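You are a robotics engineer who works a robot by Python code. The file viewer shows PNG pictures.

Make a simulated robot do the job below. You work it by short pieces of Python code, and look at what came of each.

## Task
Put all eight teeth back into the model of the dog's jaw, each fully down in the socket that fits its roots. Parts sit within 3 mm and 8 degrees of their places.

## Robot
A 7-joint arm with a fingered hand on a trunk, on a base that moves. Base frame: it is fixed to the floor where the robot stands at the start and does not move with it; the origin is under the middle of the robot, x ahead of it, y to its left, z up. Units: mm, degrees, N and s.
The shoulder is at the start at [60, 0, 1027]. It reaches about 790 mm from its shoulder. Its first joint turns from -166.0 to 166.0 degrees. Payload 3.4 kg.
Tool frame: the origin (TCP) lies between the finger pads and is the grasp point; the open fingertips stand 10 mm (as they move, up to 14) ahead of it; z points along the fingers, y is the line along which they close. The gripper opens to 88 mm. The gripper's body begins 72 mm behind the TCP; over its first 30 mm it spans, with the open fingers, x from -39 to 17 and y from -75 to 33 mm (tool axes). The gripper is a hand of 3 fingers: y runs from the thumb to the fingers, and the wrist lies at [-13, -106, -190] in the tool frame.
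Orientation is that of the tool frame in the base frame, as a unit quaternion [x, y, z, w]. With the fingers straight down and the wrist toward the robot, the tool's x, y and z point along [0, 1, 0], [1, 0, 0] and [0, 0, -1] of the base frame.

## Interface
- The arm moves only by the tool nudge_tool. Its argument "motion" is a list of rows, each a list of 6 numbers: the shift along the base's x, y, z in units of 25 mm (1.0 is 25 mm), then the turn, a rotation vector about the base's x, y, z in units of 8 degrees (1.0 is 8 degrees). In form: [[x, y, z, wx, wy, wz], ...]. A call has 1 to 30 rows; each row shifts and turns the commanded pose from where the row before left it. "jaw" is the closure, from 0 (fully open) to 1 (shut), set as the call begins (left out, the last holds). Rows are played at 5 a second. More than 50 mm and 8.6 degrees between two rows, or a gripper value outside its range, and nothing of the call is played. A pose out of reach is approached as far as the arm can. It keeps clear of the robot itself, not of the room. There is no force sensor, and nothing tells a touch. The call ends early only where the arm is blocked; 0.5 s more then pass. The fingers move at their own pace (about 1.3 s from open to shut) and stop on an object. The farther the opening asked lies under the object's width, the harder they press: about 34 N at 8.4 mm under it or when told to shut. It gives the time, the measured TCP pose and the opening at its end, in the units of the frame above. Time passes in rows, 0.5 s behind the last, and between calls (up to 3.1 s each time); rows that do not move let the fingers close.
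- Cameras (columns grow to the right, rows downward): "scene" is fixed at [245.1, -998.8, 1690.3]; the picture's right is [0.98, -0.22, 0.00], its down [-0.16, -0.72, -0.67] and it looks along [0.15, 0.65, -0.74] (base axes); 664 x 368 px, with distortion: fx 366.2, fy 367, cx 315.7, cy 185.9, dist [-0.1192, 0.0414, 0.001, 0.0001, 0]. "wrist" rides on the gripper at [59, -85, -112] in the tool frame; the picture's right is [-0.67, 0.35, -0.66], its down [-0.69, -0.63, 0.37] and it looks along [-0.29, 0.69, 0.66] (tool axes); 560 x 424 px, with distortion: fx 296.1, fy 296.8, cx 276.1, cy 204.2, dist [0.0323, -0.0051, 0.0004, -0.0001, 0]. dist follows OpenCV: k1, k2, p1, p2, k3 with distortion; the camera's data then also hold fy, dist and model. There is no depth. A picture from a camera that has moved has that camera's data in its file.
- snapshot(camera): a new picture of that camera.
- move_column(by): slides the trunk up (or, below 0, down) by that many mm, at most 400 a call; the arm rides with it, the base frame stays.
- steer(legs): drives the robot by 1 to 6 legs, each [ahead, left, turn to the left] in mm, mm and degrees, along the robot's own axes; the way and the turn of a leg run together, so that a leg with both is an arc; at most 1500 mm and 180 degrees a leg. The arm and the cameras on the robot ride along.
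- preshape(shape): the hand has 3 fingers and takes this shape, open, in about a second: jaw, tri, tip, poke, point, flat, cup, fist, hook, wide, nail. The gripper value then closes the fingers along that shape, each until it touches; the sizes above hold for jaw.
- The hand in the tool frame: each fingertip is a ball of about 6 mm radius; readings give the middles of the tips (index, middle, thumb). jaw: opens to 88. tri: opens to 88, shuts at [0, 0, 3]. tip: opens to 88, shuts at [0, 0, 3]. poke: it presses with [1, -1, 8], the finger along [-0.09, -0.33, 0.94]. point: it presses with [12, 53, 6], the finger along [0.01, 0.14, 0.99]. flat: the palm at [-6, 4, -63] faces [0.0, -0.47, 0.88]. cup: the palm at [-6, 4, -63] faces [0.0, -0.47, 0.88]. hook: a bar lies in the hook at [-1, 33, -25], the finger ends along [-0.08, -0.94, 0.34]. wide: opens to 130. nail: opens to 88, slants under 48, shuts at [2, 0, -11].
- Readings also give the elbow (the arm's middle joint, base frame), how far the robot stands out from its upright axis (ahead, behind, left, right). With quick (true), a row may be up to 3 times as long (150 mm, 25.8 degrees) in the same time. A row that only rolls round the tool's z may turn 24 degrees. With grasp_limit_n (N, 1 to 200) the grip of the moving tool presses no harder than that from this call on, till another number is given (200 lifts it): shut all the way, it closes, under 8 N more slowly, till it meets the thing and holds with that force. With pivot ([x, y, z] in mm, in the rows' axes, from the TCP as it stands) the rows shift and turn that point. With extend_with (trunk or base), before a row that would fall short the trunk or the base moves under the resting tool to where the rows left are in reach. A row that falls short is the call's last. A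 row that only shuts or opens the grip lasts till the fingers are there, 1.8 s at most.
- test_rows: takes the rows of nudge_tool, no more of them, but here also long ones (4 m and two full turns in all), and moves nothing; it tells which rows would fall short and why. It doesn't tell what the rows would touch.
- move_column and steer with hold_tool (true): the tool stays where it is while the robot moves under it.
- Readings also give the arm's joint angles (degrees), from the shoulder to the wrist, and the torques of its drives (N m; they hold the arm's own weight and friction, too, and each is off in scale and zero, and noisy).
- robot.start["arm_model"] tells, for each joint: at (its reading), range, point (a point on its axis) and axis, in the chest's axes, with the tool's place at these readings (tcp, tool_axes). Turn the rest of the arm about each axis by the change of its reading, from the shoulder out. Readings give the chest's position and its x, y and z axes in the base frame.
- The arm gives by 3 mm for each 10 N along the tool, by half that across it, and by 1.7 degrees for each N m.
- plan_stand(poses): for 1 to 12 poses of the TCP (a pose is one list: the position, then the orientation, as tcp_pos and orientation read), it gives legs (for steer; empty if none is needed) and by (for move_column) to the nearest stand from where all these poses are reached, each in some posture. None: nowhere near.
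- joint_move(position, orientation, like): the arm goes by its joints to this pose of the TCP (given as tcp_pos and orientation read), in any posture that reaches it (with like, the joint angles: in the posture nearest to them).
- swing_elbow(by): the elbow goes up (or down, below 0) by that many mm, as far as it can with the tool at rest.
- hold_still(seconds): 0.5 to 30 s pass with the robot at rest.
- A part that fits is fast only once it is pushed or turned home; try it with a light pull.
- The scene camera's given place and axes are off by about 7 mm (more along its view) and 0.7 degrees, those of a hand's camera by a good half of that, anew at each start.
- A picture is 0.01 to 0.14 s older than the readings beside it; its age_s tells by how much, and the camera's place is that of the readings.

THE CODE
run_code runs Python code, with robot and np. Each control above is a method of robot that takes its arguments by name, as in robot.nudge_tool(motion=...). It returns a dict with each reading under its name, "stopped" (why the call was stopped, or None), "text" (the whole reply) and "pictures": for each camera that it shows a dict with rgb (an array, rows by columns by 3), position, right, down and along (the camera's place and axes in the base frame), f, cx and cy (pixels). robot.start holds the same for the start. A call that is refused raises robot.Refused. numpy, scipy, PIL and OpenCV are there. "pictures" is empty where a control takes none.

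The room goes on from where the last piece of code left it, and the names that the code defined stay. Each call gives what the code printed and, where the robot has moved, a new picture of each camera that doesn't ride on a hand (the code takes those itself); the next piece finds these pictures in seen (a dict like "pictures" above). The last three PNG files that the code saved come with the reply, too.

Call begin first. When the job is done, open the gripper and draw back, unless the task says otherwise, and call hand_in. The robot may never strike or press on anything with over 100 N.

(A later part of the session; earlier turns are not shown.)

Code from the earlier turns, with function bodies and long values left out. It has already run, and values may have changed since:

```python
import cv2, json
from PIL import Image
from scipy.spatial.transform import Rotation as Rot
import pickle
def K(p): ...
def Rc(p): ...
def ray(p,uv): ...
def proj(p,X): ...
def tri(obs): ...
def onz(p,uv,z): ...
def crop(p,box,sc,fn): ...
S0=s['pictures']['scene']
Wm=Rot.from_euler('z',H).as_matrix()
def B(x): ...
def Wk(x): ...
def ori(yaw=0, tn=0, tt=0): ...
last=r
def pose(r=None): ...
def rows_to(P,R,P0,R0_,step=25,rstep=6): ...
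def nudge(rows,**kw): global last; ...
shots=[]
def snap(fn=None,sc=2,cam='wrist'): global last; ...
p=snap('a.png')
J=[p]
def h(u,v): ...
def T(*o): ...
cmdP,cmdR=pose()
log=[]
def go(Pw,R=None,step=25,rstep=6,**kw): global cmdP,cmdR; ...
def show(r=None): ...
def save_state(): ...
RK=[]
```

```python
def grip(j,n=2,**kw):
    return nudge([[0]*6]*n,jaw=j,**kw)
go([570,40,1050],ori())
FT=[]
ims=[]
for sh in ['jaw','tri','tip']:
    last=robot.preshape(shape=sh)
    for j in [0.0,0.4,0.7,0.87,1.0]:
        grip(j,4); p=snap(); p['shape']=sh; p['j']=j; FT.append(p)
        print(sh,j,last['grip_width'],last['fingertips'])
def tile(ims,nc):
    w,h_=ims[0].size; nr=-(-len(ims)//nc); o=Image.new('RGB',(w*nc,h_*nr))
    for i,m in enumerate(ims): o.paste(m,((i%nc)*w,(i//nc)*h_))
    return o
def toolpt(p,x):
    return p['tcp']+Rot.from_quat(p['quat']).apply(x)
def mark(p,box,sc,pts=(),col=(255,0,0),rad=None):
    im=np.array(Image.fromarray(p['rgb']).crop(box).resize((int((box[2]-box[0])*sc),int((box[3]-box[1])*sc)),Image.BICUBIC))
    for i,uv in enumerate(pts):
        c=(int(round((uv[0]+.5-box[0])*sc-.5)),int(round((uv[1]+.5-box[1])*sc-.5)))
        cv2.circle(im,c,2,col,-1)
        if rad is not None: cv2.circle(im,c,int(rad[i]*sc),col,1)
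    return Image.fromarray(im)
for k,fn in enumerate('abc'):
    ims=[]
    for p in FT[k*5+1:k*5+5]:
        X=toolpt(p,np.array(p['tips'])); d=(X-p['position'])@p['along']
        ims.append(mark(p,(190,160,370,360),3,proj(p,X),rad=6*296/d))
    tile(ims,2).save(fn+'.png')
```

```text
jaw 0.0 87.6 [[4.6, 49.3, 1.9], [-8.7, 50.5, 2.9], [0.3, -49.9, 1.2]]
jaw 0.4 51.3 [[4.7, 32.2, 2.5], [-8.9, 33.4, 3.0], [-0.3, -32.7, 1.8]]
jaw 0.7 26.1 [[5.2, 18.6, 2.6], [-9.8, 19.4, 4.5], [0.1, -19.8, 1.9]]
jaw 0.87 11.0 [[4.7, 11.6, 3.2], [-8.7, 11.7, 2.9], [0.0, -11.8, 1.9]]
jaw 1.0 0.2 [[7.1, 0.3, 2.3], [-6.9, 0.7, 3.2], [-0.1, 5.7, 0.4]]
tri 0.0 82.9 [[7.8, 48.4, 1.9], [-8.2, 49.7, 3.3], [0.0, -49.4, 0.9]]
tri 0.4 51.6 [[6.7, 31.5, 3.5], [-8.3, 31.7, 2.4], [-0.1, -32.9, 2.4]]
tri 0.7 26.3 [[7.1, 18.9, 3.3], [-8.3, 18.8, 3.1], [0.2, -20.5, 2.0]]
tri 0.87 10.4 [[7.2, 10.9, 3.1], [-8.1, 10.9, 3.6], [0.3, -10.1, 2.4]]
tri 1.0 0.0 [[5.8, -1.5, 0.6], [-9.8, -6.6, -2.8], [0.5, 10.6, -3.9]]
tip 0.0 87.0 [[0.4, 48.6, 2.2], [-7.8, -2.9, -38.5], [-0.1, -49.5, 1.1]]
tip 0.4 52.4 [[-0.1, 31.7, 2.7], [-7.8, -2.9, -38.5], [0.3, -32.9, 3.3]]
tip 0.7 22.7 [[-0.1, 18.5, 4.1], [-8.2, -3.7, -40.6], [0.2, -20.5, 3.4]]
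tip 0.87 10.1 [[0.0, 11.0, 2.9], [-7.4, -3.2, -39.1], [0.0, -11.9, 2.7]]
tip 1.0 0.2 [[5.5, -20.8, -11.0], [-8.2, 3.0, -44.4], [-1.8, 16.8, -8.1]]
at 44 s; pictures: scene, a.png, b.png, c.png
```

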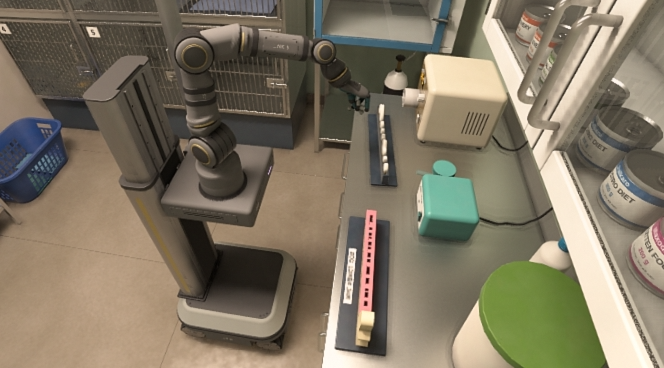

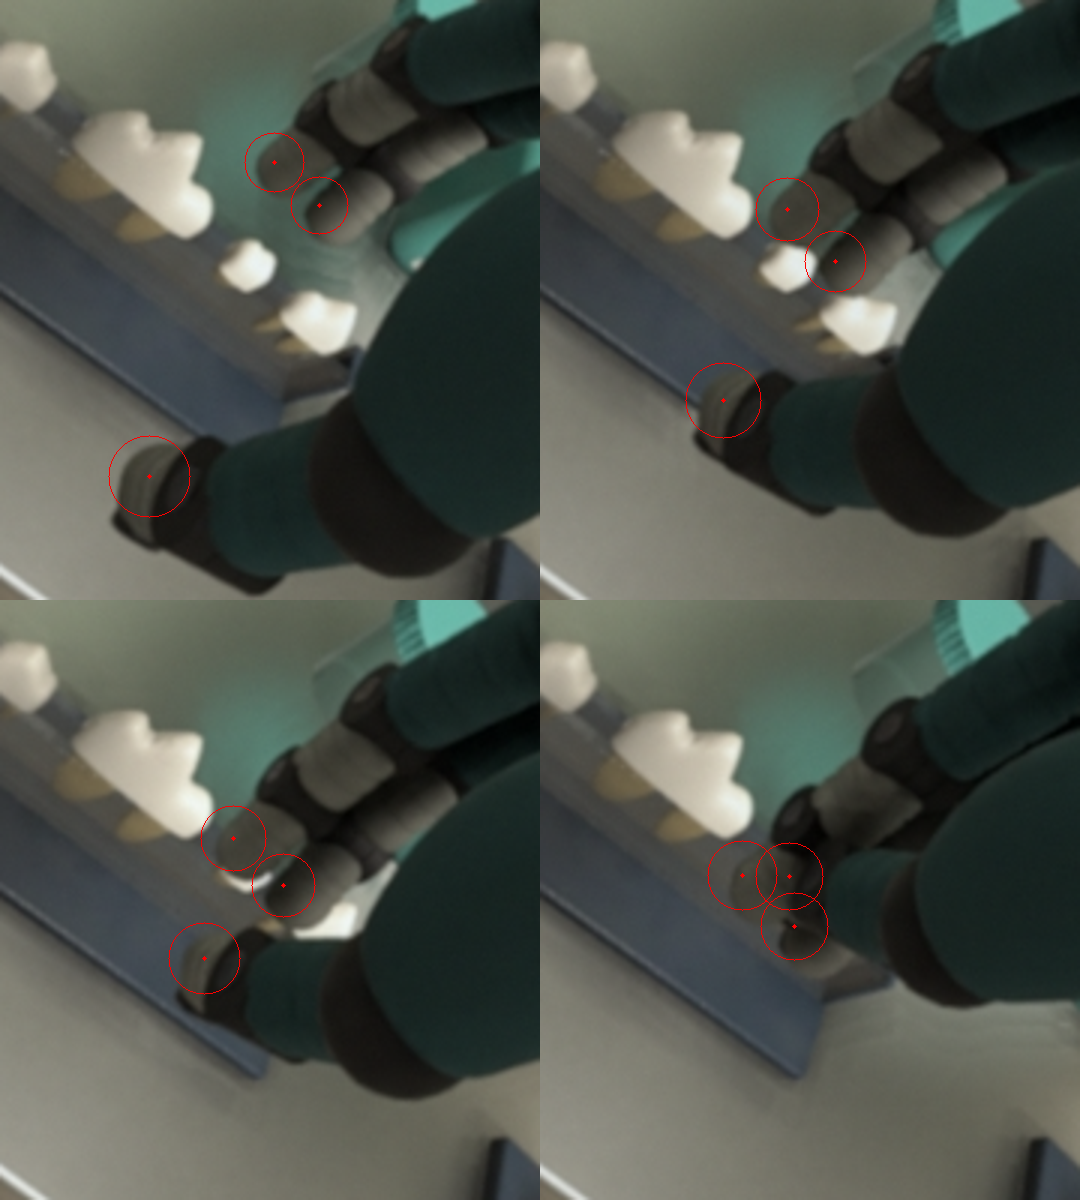

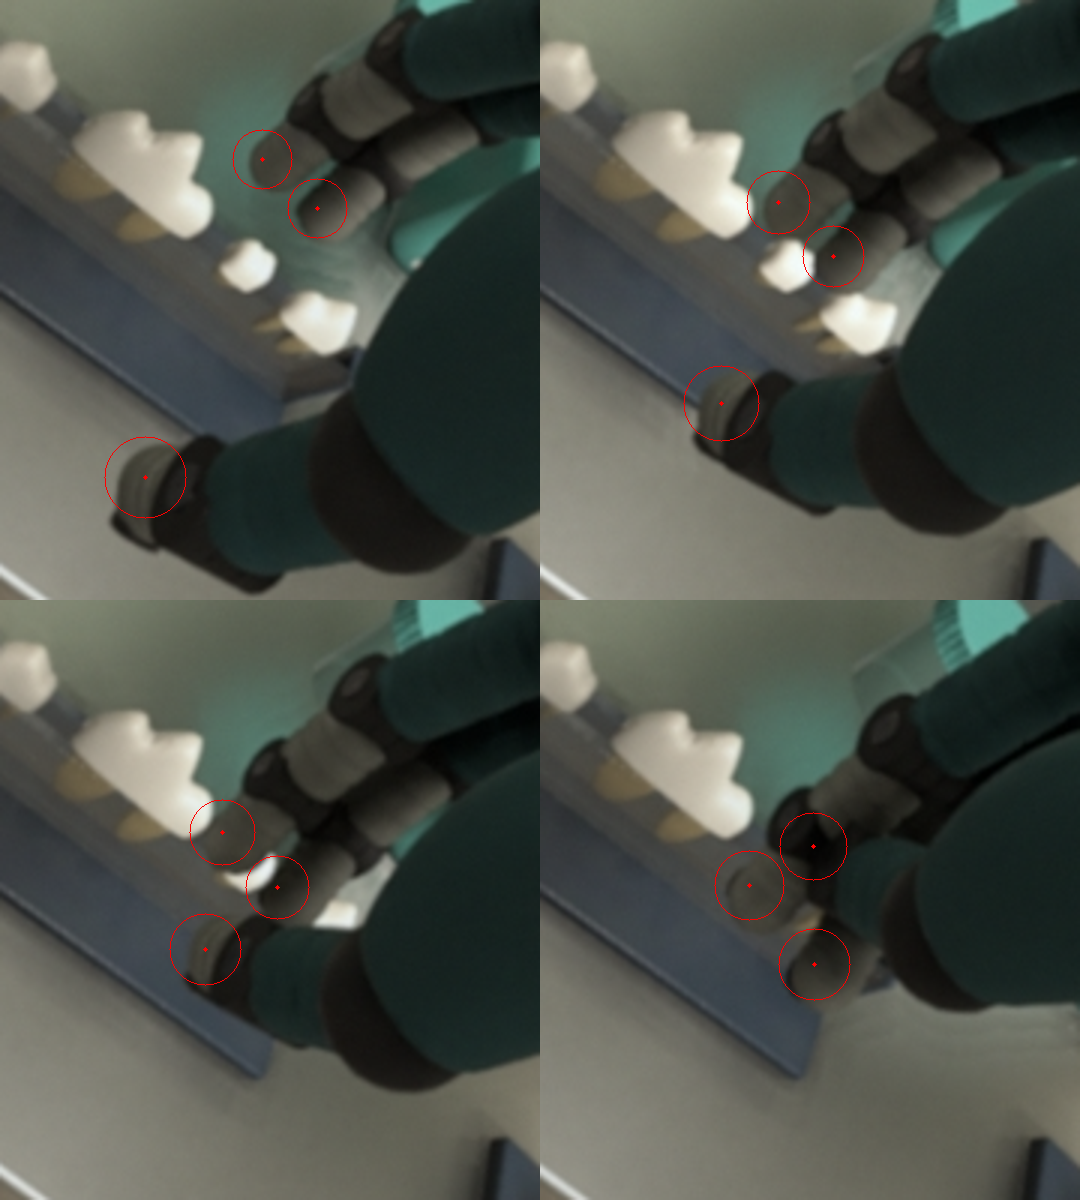

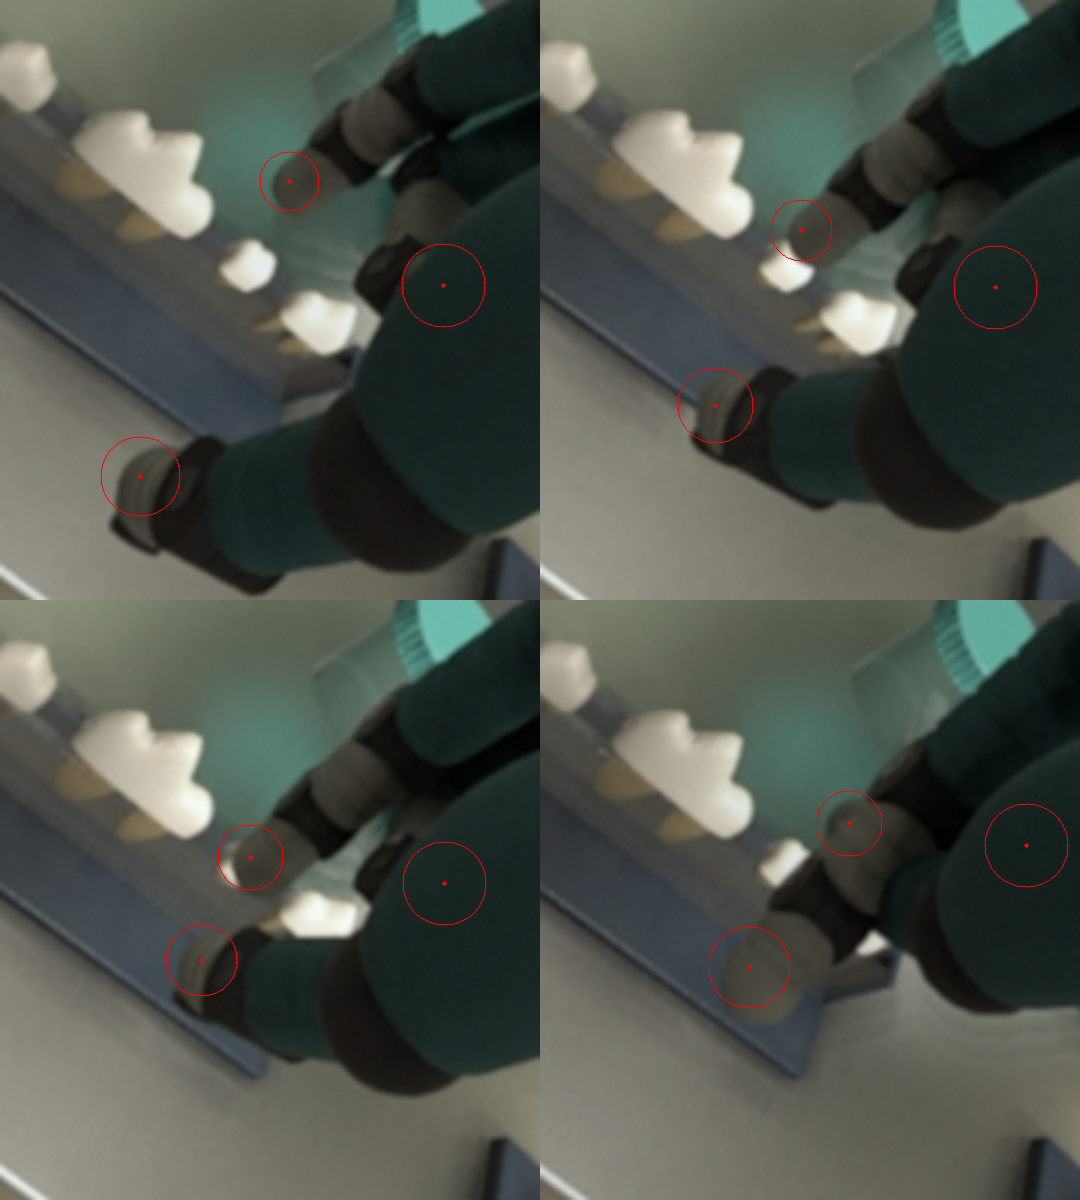

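```python
grip(0.5,3)
last=robot.preshape(shape='fist')
print(last['fingertips'],last['grip_width'])
print(Wk(ori(tt=-25).apply([0,0,1])))
RK2=[]
for i,(n_,t_,z_) in enumerate([(600,110,975),(610,20,975),(615,-70,975)]):
    go([n_,t_,z_],ori(tt=-25)); show(); RK2.append(snap('abc'[i]+'.png'))
```

```text
[[3.9, -3.6, -48.6], [-8.1, -6.4, -45.4], [17.0, 16.7, -16.4]] 0.1
[ 0.42  0.   -0.91]
t 49.1 W [601.48 111.24 975.8 ] err [1.48 1.24 0.8 ] roterr [-0.37  0.08 -0.17] grip 0.1 stop None q [16.6, 17.5, 65.4, 122.9, -102.7, 51.4, 118.2]
t 50.4 W [612.71  18.95 974.5 ] err [ 2.71 -1.05 -0.5 ] roterr [-0.22  0.11 -0.13] grip 0.1 stop None q [32.7, -2.1, 61.4, 133.6, -111.7, 26.6, 130.2]
t 51.8 W [617.79 -71.85 975.5 ] err [ 2.79 -1.85  0.5 ] roterr [-0.22  0.11 -0.13] grip 0.1 stop None q [26.5, -8.2, 36.0, 139.5, -155.5, 15.1, 164.9]
at 52 s; pictures: scene, a.png, b.png, c.png
```

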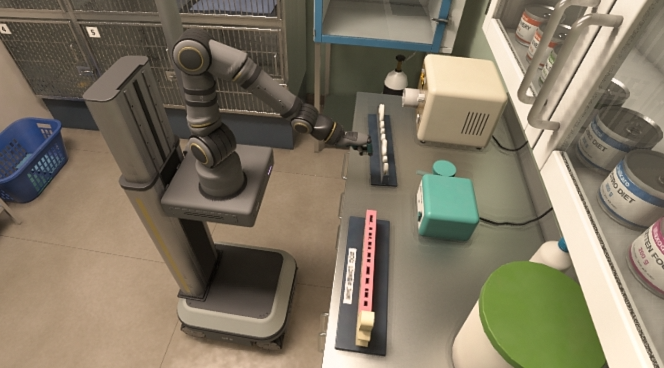

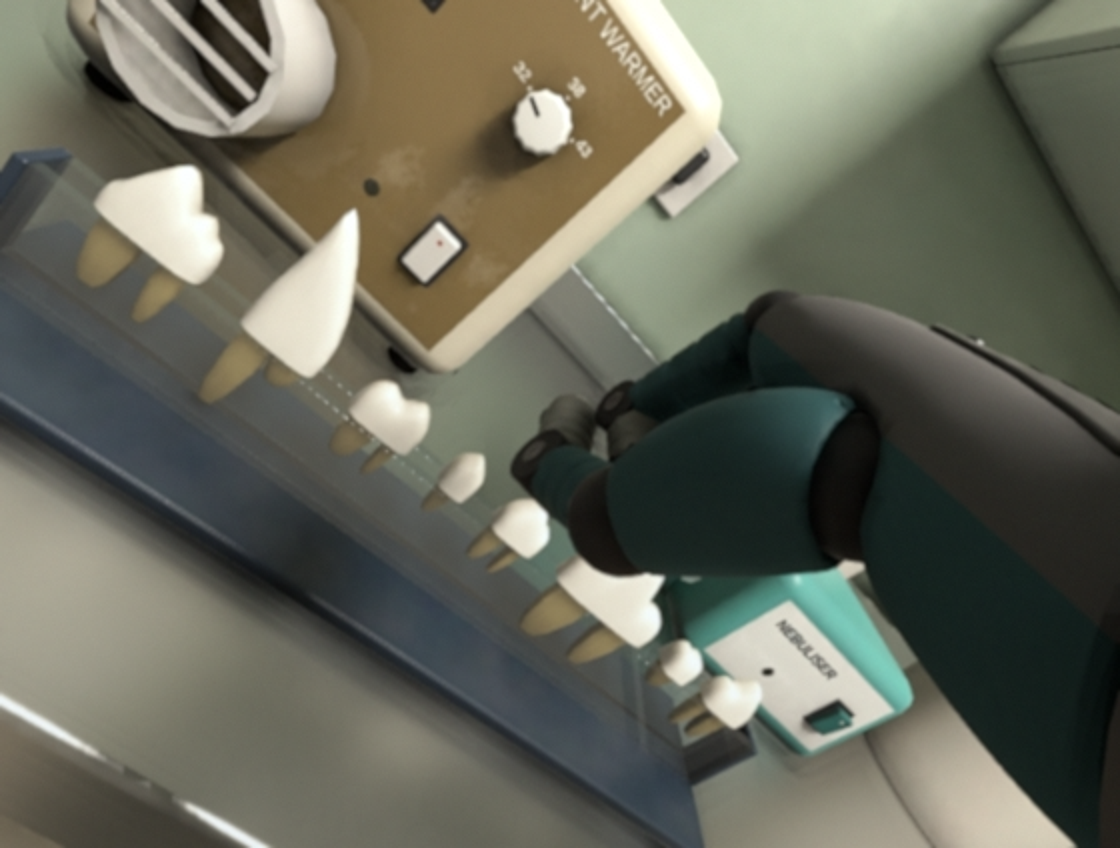

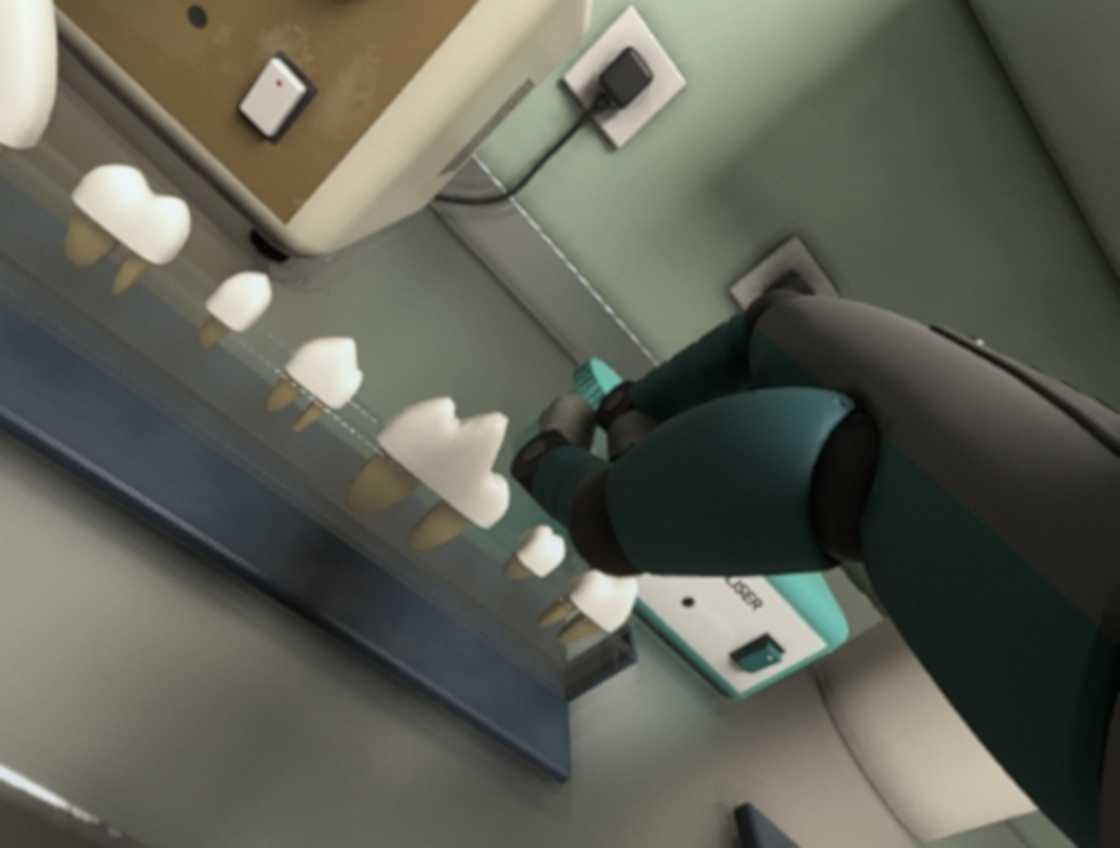

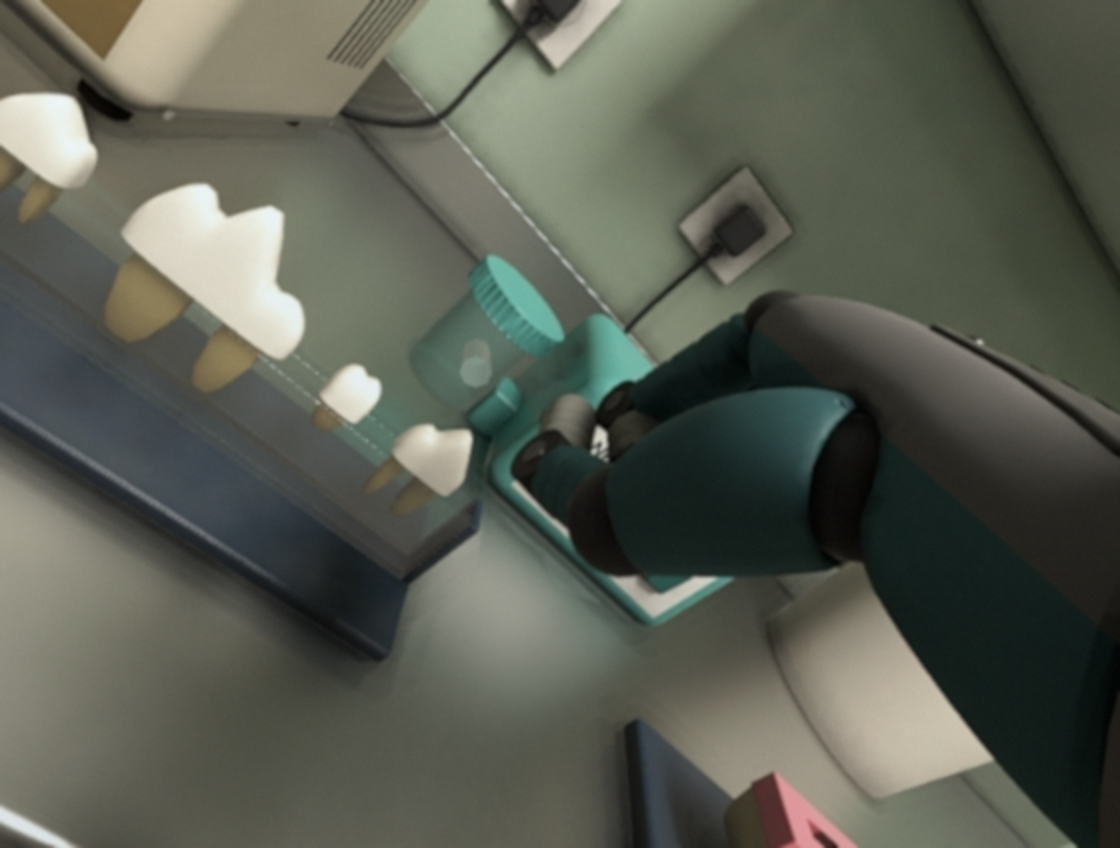

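```python
go([610,20,985],ori(tt=-22)); show()
go([600,60,1030],ori(tt=0)); show(); RK2.append(snap())
go([600,-200,1040],ori()); show()
J2=[]
for i,(n_,t_,z_,R_) in enumerate([(650,-340,1005,ori()),(640,-420,1005,ori()),(590,-480,1005,ori())]):
    go([n_,t_,z_],R_); show(); J2.append(snap('abc'[i]+'.png'))
```

```text
t 53.0 W [612.09  20.   985.  ] err [2.09 0.   0.  ] roterr [-0.54 -0.09 -0.33] grip 0.1 stop None q [27.5, -4.0, 55.1, 130.9, -97.7, 22.4, 116.1]
t 54.4 W [ 601.84   59.14 1031.2 ] err [ 1.84 -0.86  1.2 ] roterr [-0.25  0.03 -0.24] grip 0.1 stop None q [19.6, 4.6, 51.6, 105.2, -32.7, 43.8, 49.5]
t 57.1 W [ 602.75 -201.47 1040.6 ] err [ 2.75 -1.47  0.6 ] roterr [-0.16 -0.03 -0.15] grip 0.1 stop None q [29.9, -5.6, 13.7, 112.6, 17.1, 38.0, -25.8]
t 59.6 W [ 650.98 -339.36 1004.  ] err [ 0.98  0.64 -1.  ] roterr [-0.16 -0.03 -0.24] grip 0.1 stop None q [40.8, 18.3, 10.6, 91.2, 23.1, 40.5, -44.9]
t 60.9 W [ 641.78 -421.01 1004.6 ] err [ 1.78 -1.01 -0.4 ] roterr [-0.16 -0.03 -0.15] grip 0.1 stop None q [47.9, 27.6, 9.1, 77.7, 25.4, 48.4, -53.1]
t 62.2 W [ 592.43 -480.16 1004.2 ] err [ 2.43 -0.16 -0.8 ] roterr [-0.22 -0.12 -0.24] grip 0.1 stop None q [57.0, 29.4, 8.7, 75.0, 29.1, 54.1, -62.8]
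at 62 s; pictures: scene, a.png, b.png, c.png
```

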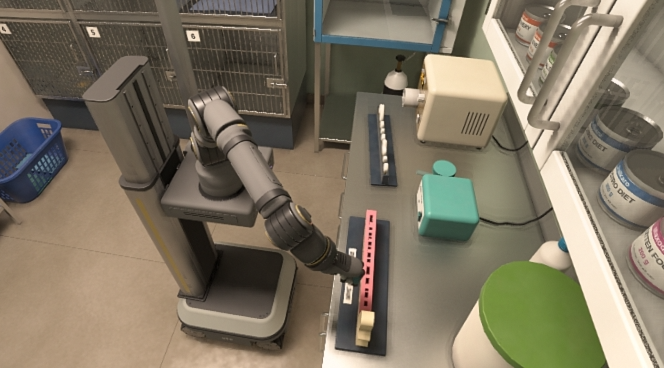

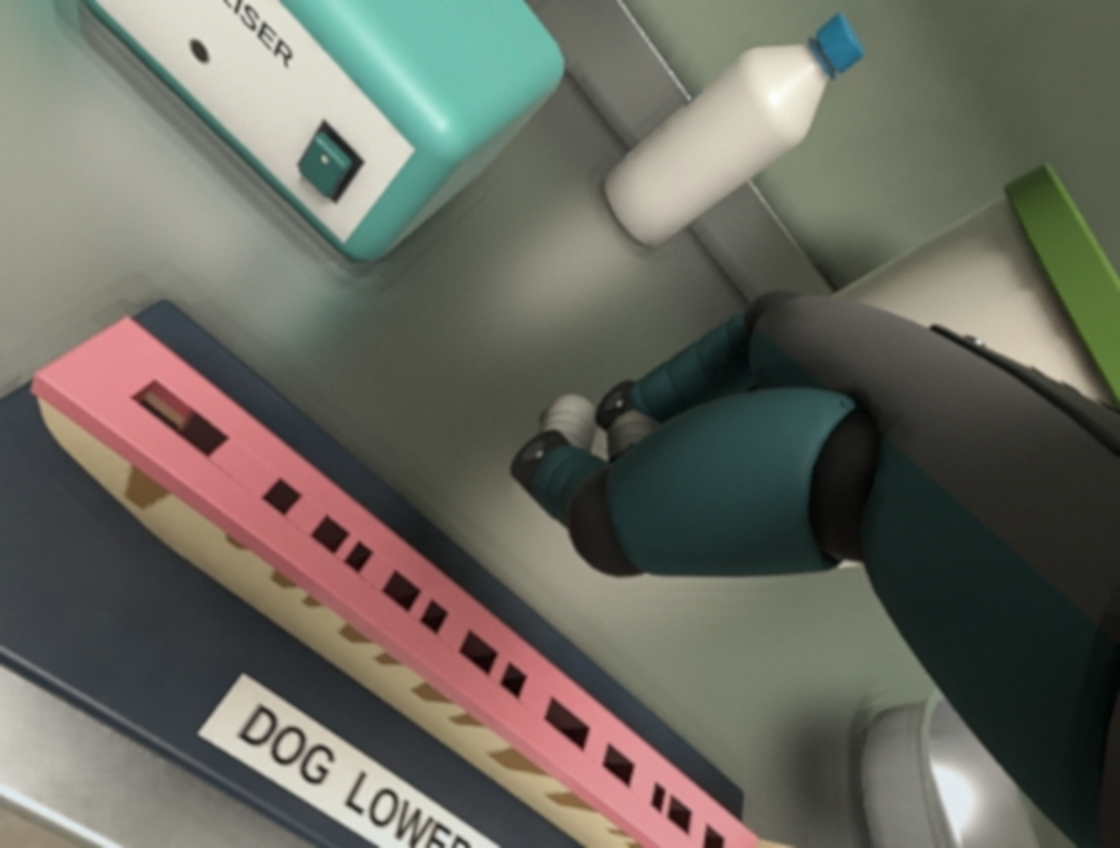

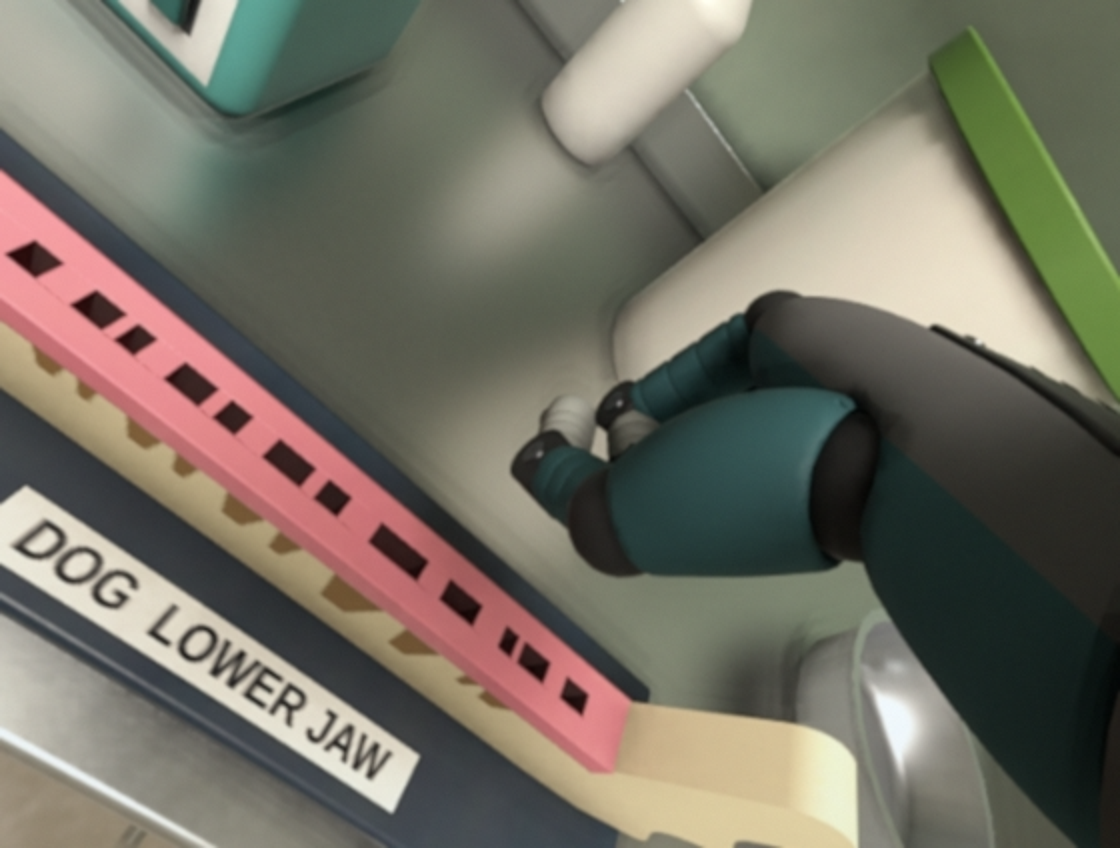

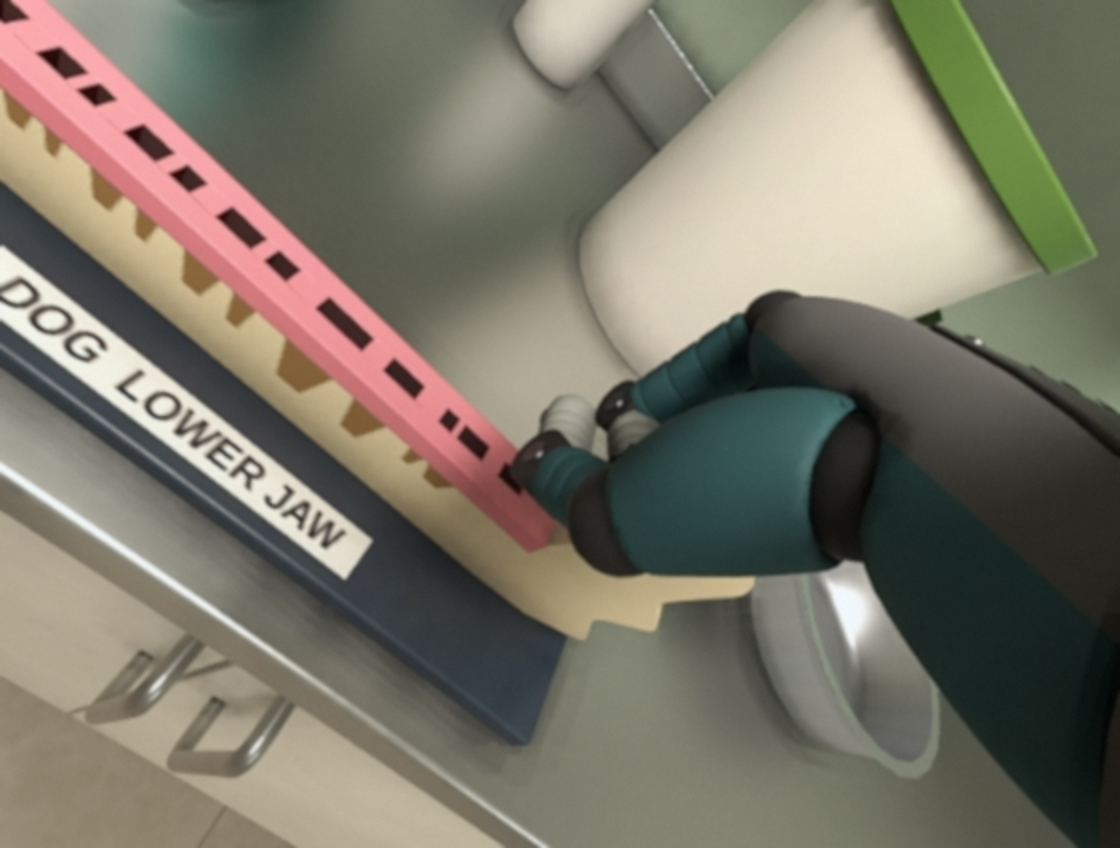

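```python
go([590,-440,1060],ori())
ims=[]
for (n_,t_,z_,R_) in [(600,-430,1060,ori(yaw=-35)),(620,-400,1060,ori(yaw=-60)),(600,-380,1060,ori(yaw=-20,tt=15)),(600,-380,1060,ori(tt=20)),(640,-370,1050,ori(yaw=30)),(660,-380,1060,ori(yaw=50)),(620,-380,1050,ori(tn=20)),(600,-400,1050,ori(tn=-20)),(590,-340,1000,ori(tt=-15))]:
    go([n_,t_,z_],R_); show(); J2.append(snap()); ims.append(Image.fromarray(J2[-1]['rgb']))
tile(ims,3).save('a.png')
```

```text
t 65.3 W [ 600.94 -428.81 1061.5 ] err [0.94 1.19 1.5 ] roterr [0.11 0.23 0.14] grip 0.1 stop None q [37.4, 12.9, -1.1, 87.4, 3.2, 43.1, -4.9]
t 66.8 W [ 622.99 -401.05 1061.6 ] err [ 2.99 -1.05  1.6 ] roterr [ 0.1   0.05 -0.31] grip 0.1 stop None q [20.5, 14.8, -7.7, 84.9, -22.5, 50.5, 42.7]
t 68.9 W [ 600.86 -381.32 1059.8 ] err [ 0.86 -1.32 -0.2 ] roterr [-0.22  0.41  0.24] grip 0.1 stop None q [36.1, 19.7, 2.2, 74.9, 4.7, 64.5, -15.5]
t 70.2 W [ 601.62 -379.42 1060.1 ] err [1.62 0.58 0.1 ] roterr [-0.29  0.01 -0.11] grip 0.1 stop None q [38.7, 26.5, 5.7, 64.3, 6.8, 74.9, -34.6]
t 71.8 W [ 641.58 -369.06 1050.8 ] err [1.58 0.94 0.8 ] roterr [-0.11  0.04 -0.04] grip 0.1 stop None q [50.8, 31.5, 17.4, 64.3, 26.0, 71.4, -72.2]
t 73.2 W [ 660.61 -380.24 1059.1 ] err [ 0.61 -0.24 -0.9 ] roterr [-0.26 -0.19 -1.32] grip 0.1 stop None q [43.1, 57.8, 18.8, 18.2, 21.0, 99.1, -77.8]
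t 75.5 W [ 620.16 -378.55 1049.1 ] err [ 0.16  1.45 -0.9 ] roterr [-0.24  0.49 -1.08] grip 0.1 stop None q [55.0, 26.6, 14.0, 74.1, 33.9, 65.9, -45.6]
t 78.0 W [ 599.39 -400.77 1048.1 ] err [-0.61 -0.77 -1.9 ] roterr [-0.2  -0.3  -0.95] grip 0.1 stop None q [45.2, 6.6, 10.6, 99.2, 9.2, 33.5, -46.6]
t 79.7 W [ 590.85 -338.65  998.6 ] err [ 0.85  1.35 -1.4 ] roterr [ 0.07  0.02 -1.25] grip 0.1 stop None q [54.3, 3.0, 13.1, 118.1, 66.0, 32.9, -89.6]
at 80 s; pictures: scene, a.png
```

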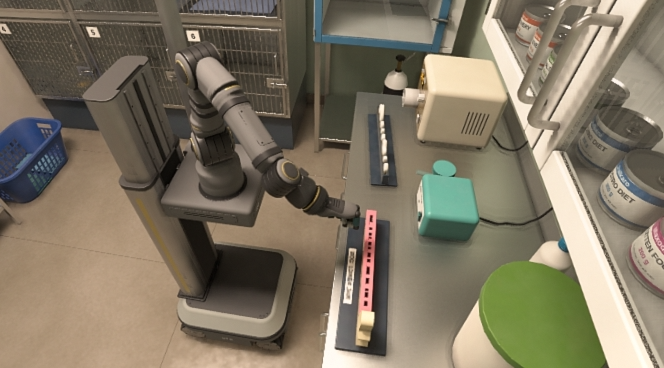

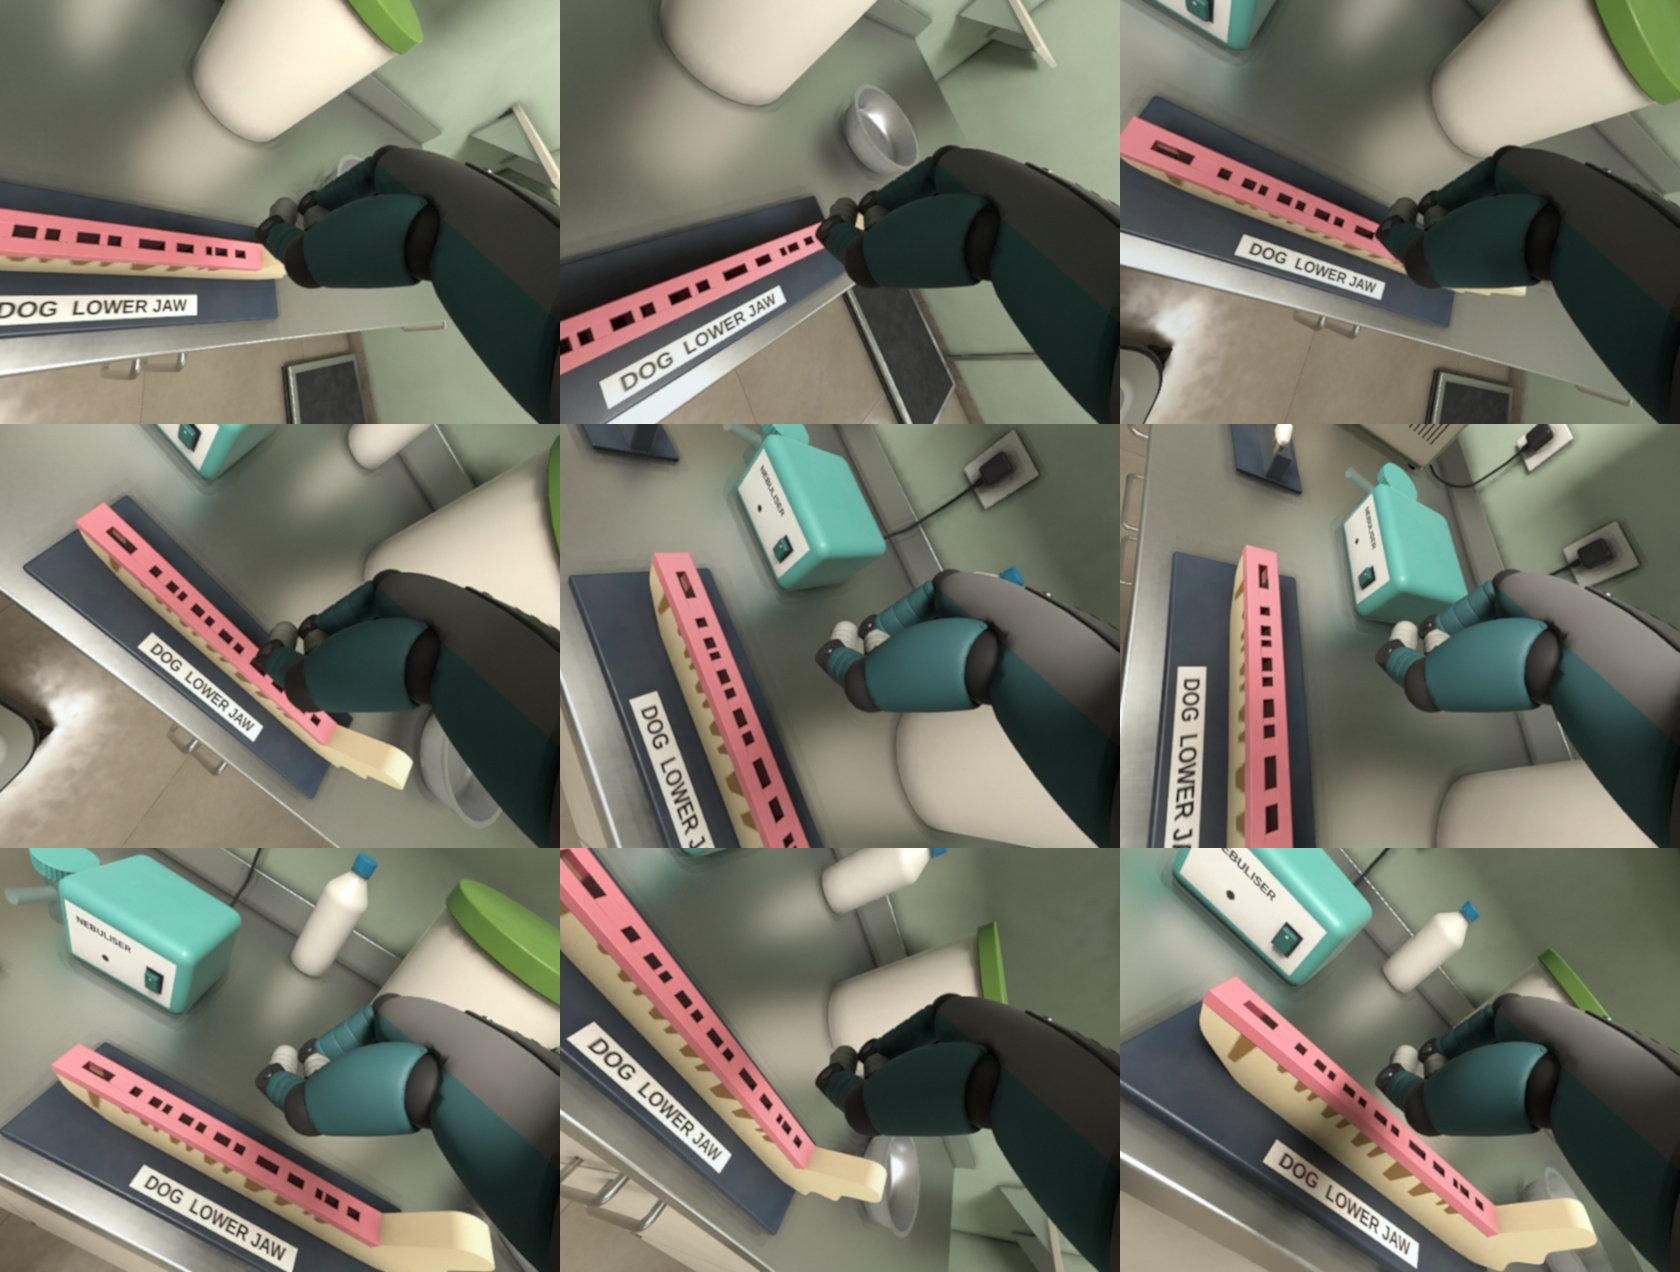

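```python
def rect(p,O,ex,ey,xr,yr,res=0.25):
    # O, ex, ey in the work frame; image columns along ex, rows along ey
    xs=np.arange(xr[0],xr[1],res); ys=np.arange(yr[0],yr[1],res)
    X=(np.array(O,float)[None,None]+xs[None,:,None]*np.array(ex,float)+ys[:,None,None]*np.array(ey,float))
    uv=projf(p,X.reshape(-1,3)@Wm.T).reshape(len(ys),len(xs),2).astype(np.float32)
    return cv2.remap(p['rgb'],uv[...,0],uv[...,1],cv2.INTER_CUBIC,borderValue=(0,0,255))
def projc(p,c):
    x=c[...,0]/c[...,2];y=c[...,1]/c[...,2];k1,k2,p1,p2,k3=p['dist'];r2=x*x+y*y
    f=1+k1*r2+k2*r2*r2
    return np.stack([p['f']*(x*f+2*p1*x*y+p2*(r2+2*x*x))+p['cx'],p['fy']*(y*f+p1*(r2+2*y*y)+2*p2*x*y)+p['cy']],-1)
def projf(p,X): return projc(p,(np.array(X,float)-p['position'])@Rc(p))
JJ=J+J2
ims=[rect(p,[641,0,949],[0,-1,0],[-1,0,0],(220,520),(-16,16),0.3) for p in JJ]
Image.fromarray(np.vstack(ims)).save('a.png')
```

```text
at 80 s; pictures: a.png
```

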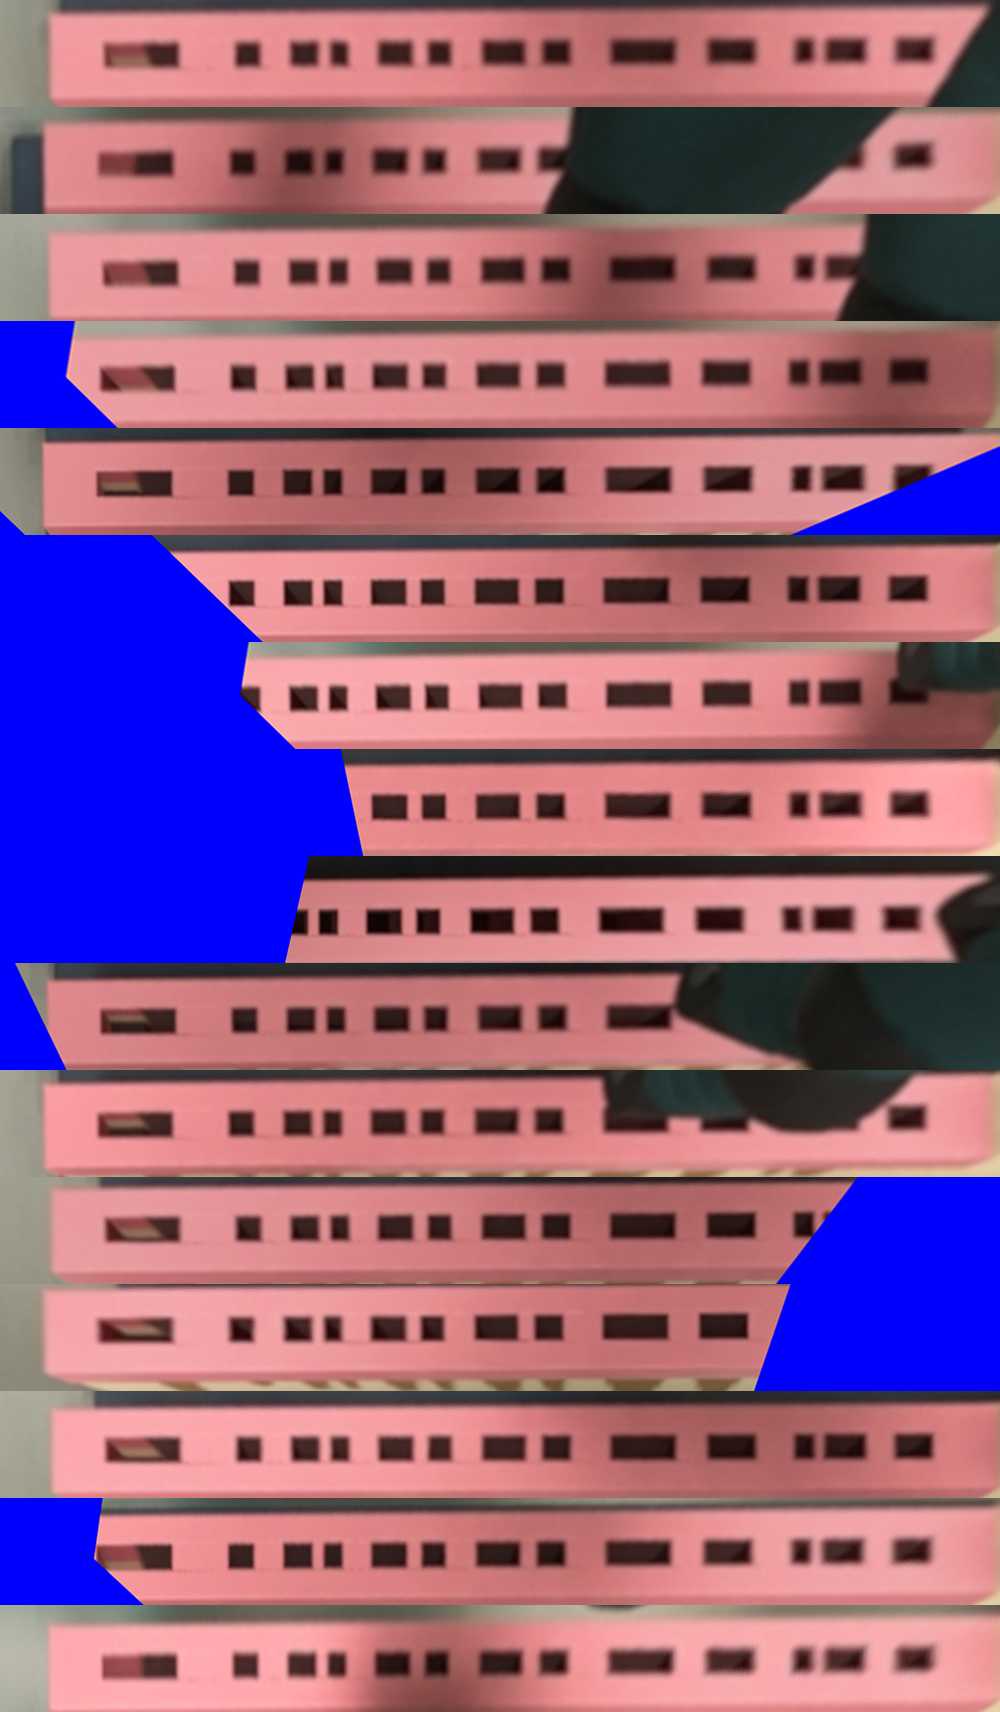

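```python
from scipy import ndimage as ndi
from scipy.optimize import least_squares
# holes (t centre, length) first guess; index 0 = canine (not used for centroid)
px=[(100,175),(231,256),(286,314),(325,343),(373,408),(423,446),(477,521),(537,566),(606,671),(703,751),(791,811),(821,862),(891,929)]
HT=np.array([-(220+0.3*(a+b)/2) for a,b in px]); HL=np.array([0.3*(b-a) for a,b in px])
HN=640.0+(-HT-260)/240*1.5; ZG=949
def find_holes(p,dbg=False):
    res=0.2
    im=rect(p,[641,0,ZG],[0,-1,0],[-1,0,0],(220,520),(-16,16),res).astype(float)
    Rr=im[...,0]; pink=(im[...,0]>im[...,1]*1.25)&(im[...,0]>70)&(im[...,2]>im[...,1]*0.85)
    bg=ndi.grey_closing(Rr,size=(60,1)); bg=ndi.gaussian_filter(bg,2)
    d=Rr/np.maximum(bg,1)
    lab,n=ndi.label(d<0.62); out={}
    for i,sl in enumerate(ndi.find_objects(lab)):
        m=lab==i+1; A=m.sum()*res*res
        if A<20 or A>200: continue
        ring=ndi.binary_dilation(m,iterations=7)&~ndi.binary_dilation(m,iterations=4)
        if pink[ring].mean()<0.97: continue
        yy,xx=np.nonzero(m); t=-(220+xx.mean()*res); n_=641-(-16+yy.mean()*res)
        k=int(np.argmin(abs(HT-t))); L=np.sqrt(12*xx.var())*res; Wd=np.sqrt(12*yy.var())*res
        if k==0 or abs(HT[k]-t)>4.5 or abs(L-HL[k])>1.6 or not 6<Wd<9: continue
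        out[k]=(projf(p,B([n_,t,ZG])),L,Wd)
    return out
for p in JJ:
    p['holes']=find_holes(p); print(sorted(p['holes']))
for k in range(1,13):
    a=np.array([p['holes'][k][1:] for p in JJ if k in p['holes']]); print(k,a.mean(0),a.std(0))
ims=[rect(p,[600,0,895],[0,-1,0],[-1,0,0],(310,480),(-20,20),0.3) for p in JJ]
tile([Image.fromarray(i) for i in ims],2).save('a.png')
```

```text
[1, 2, 3, 4, 5, 6, 7, 8, 9, 10, 11, 12]
[1, 2, 3, 4, 5, 6, 12]
[1, 2, 3, 4, 5, 6, 7, 8, 9, 10]
[1, 2, 3, 4, 5, 6, 7, 8, 9, 10, 11, 12]
[1, 2, 3, 4, 5, 6, 7, 8, 9, 10, 11]
[1, 2, 3, 4, 5, 6, 7, 8, 9, 10, 11, 12]
[2, 3, 4, 5, 6, 7, 8, 9, 10, 11]
[4, 5, 6, 7, 8, 9, 10, 11, 12]
[3, 4, 5, 6, 7, 8, 9, 10, 11, 12]
[1, 2, 3, 4, 5, 6, 7]
[1, 2, 3, 4, 5, 6, 7, 12]
[1, 2, 3, 4, 5, 6, 7, 8, 9]
[1, 2, 3, 4, 5, 6, 7, 8, 9]
[1, 2, 3, 4, 5, 6, 7, 8, 9, 10, 11, 12]
[1, 2, 3, 4, 5, 6, 7, 8, 9, 10, 11, 12]
[1, 2, 3, 4, 5, 6, 7, 8, 9, 10, 11, 12]
1 [7.2  7.06] [0.17 0.22]
2 [8.21 7.09] [0.18 0.23]
3 [5.25 7.07] [0.2  0.25]
4 [10.22  7.12] [0.23 0.24]
5 [6.72 7.05] [0.22 0.3 ]
6 [12.67  7.12] [0.24 0.24]
7 [8.21 7.11] [0.14 0.23]
8 [19.15  7.16] [0.19 0.23]
9 [14.12  7.15] [0.22 0.2 ]
10 [5.48 6.89] [0.2  0.24]
11 [11.95  7.01] [0.3  0.24]
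12 [10.74  6.92] [0.37 0.26]
at 80 s; pictures: a.png
```

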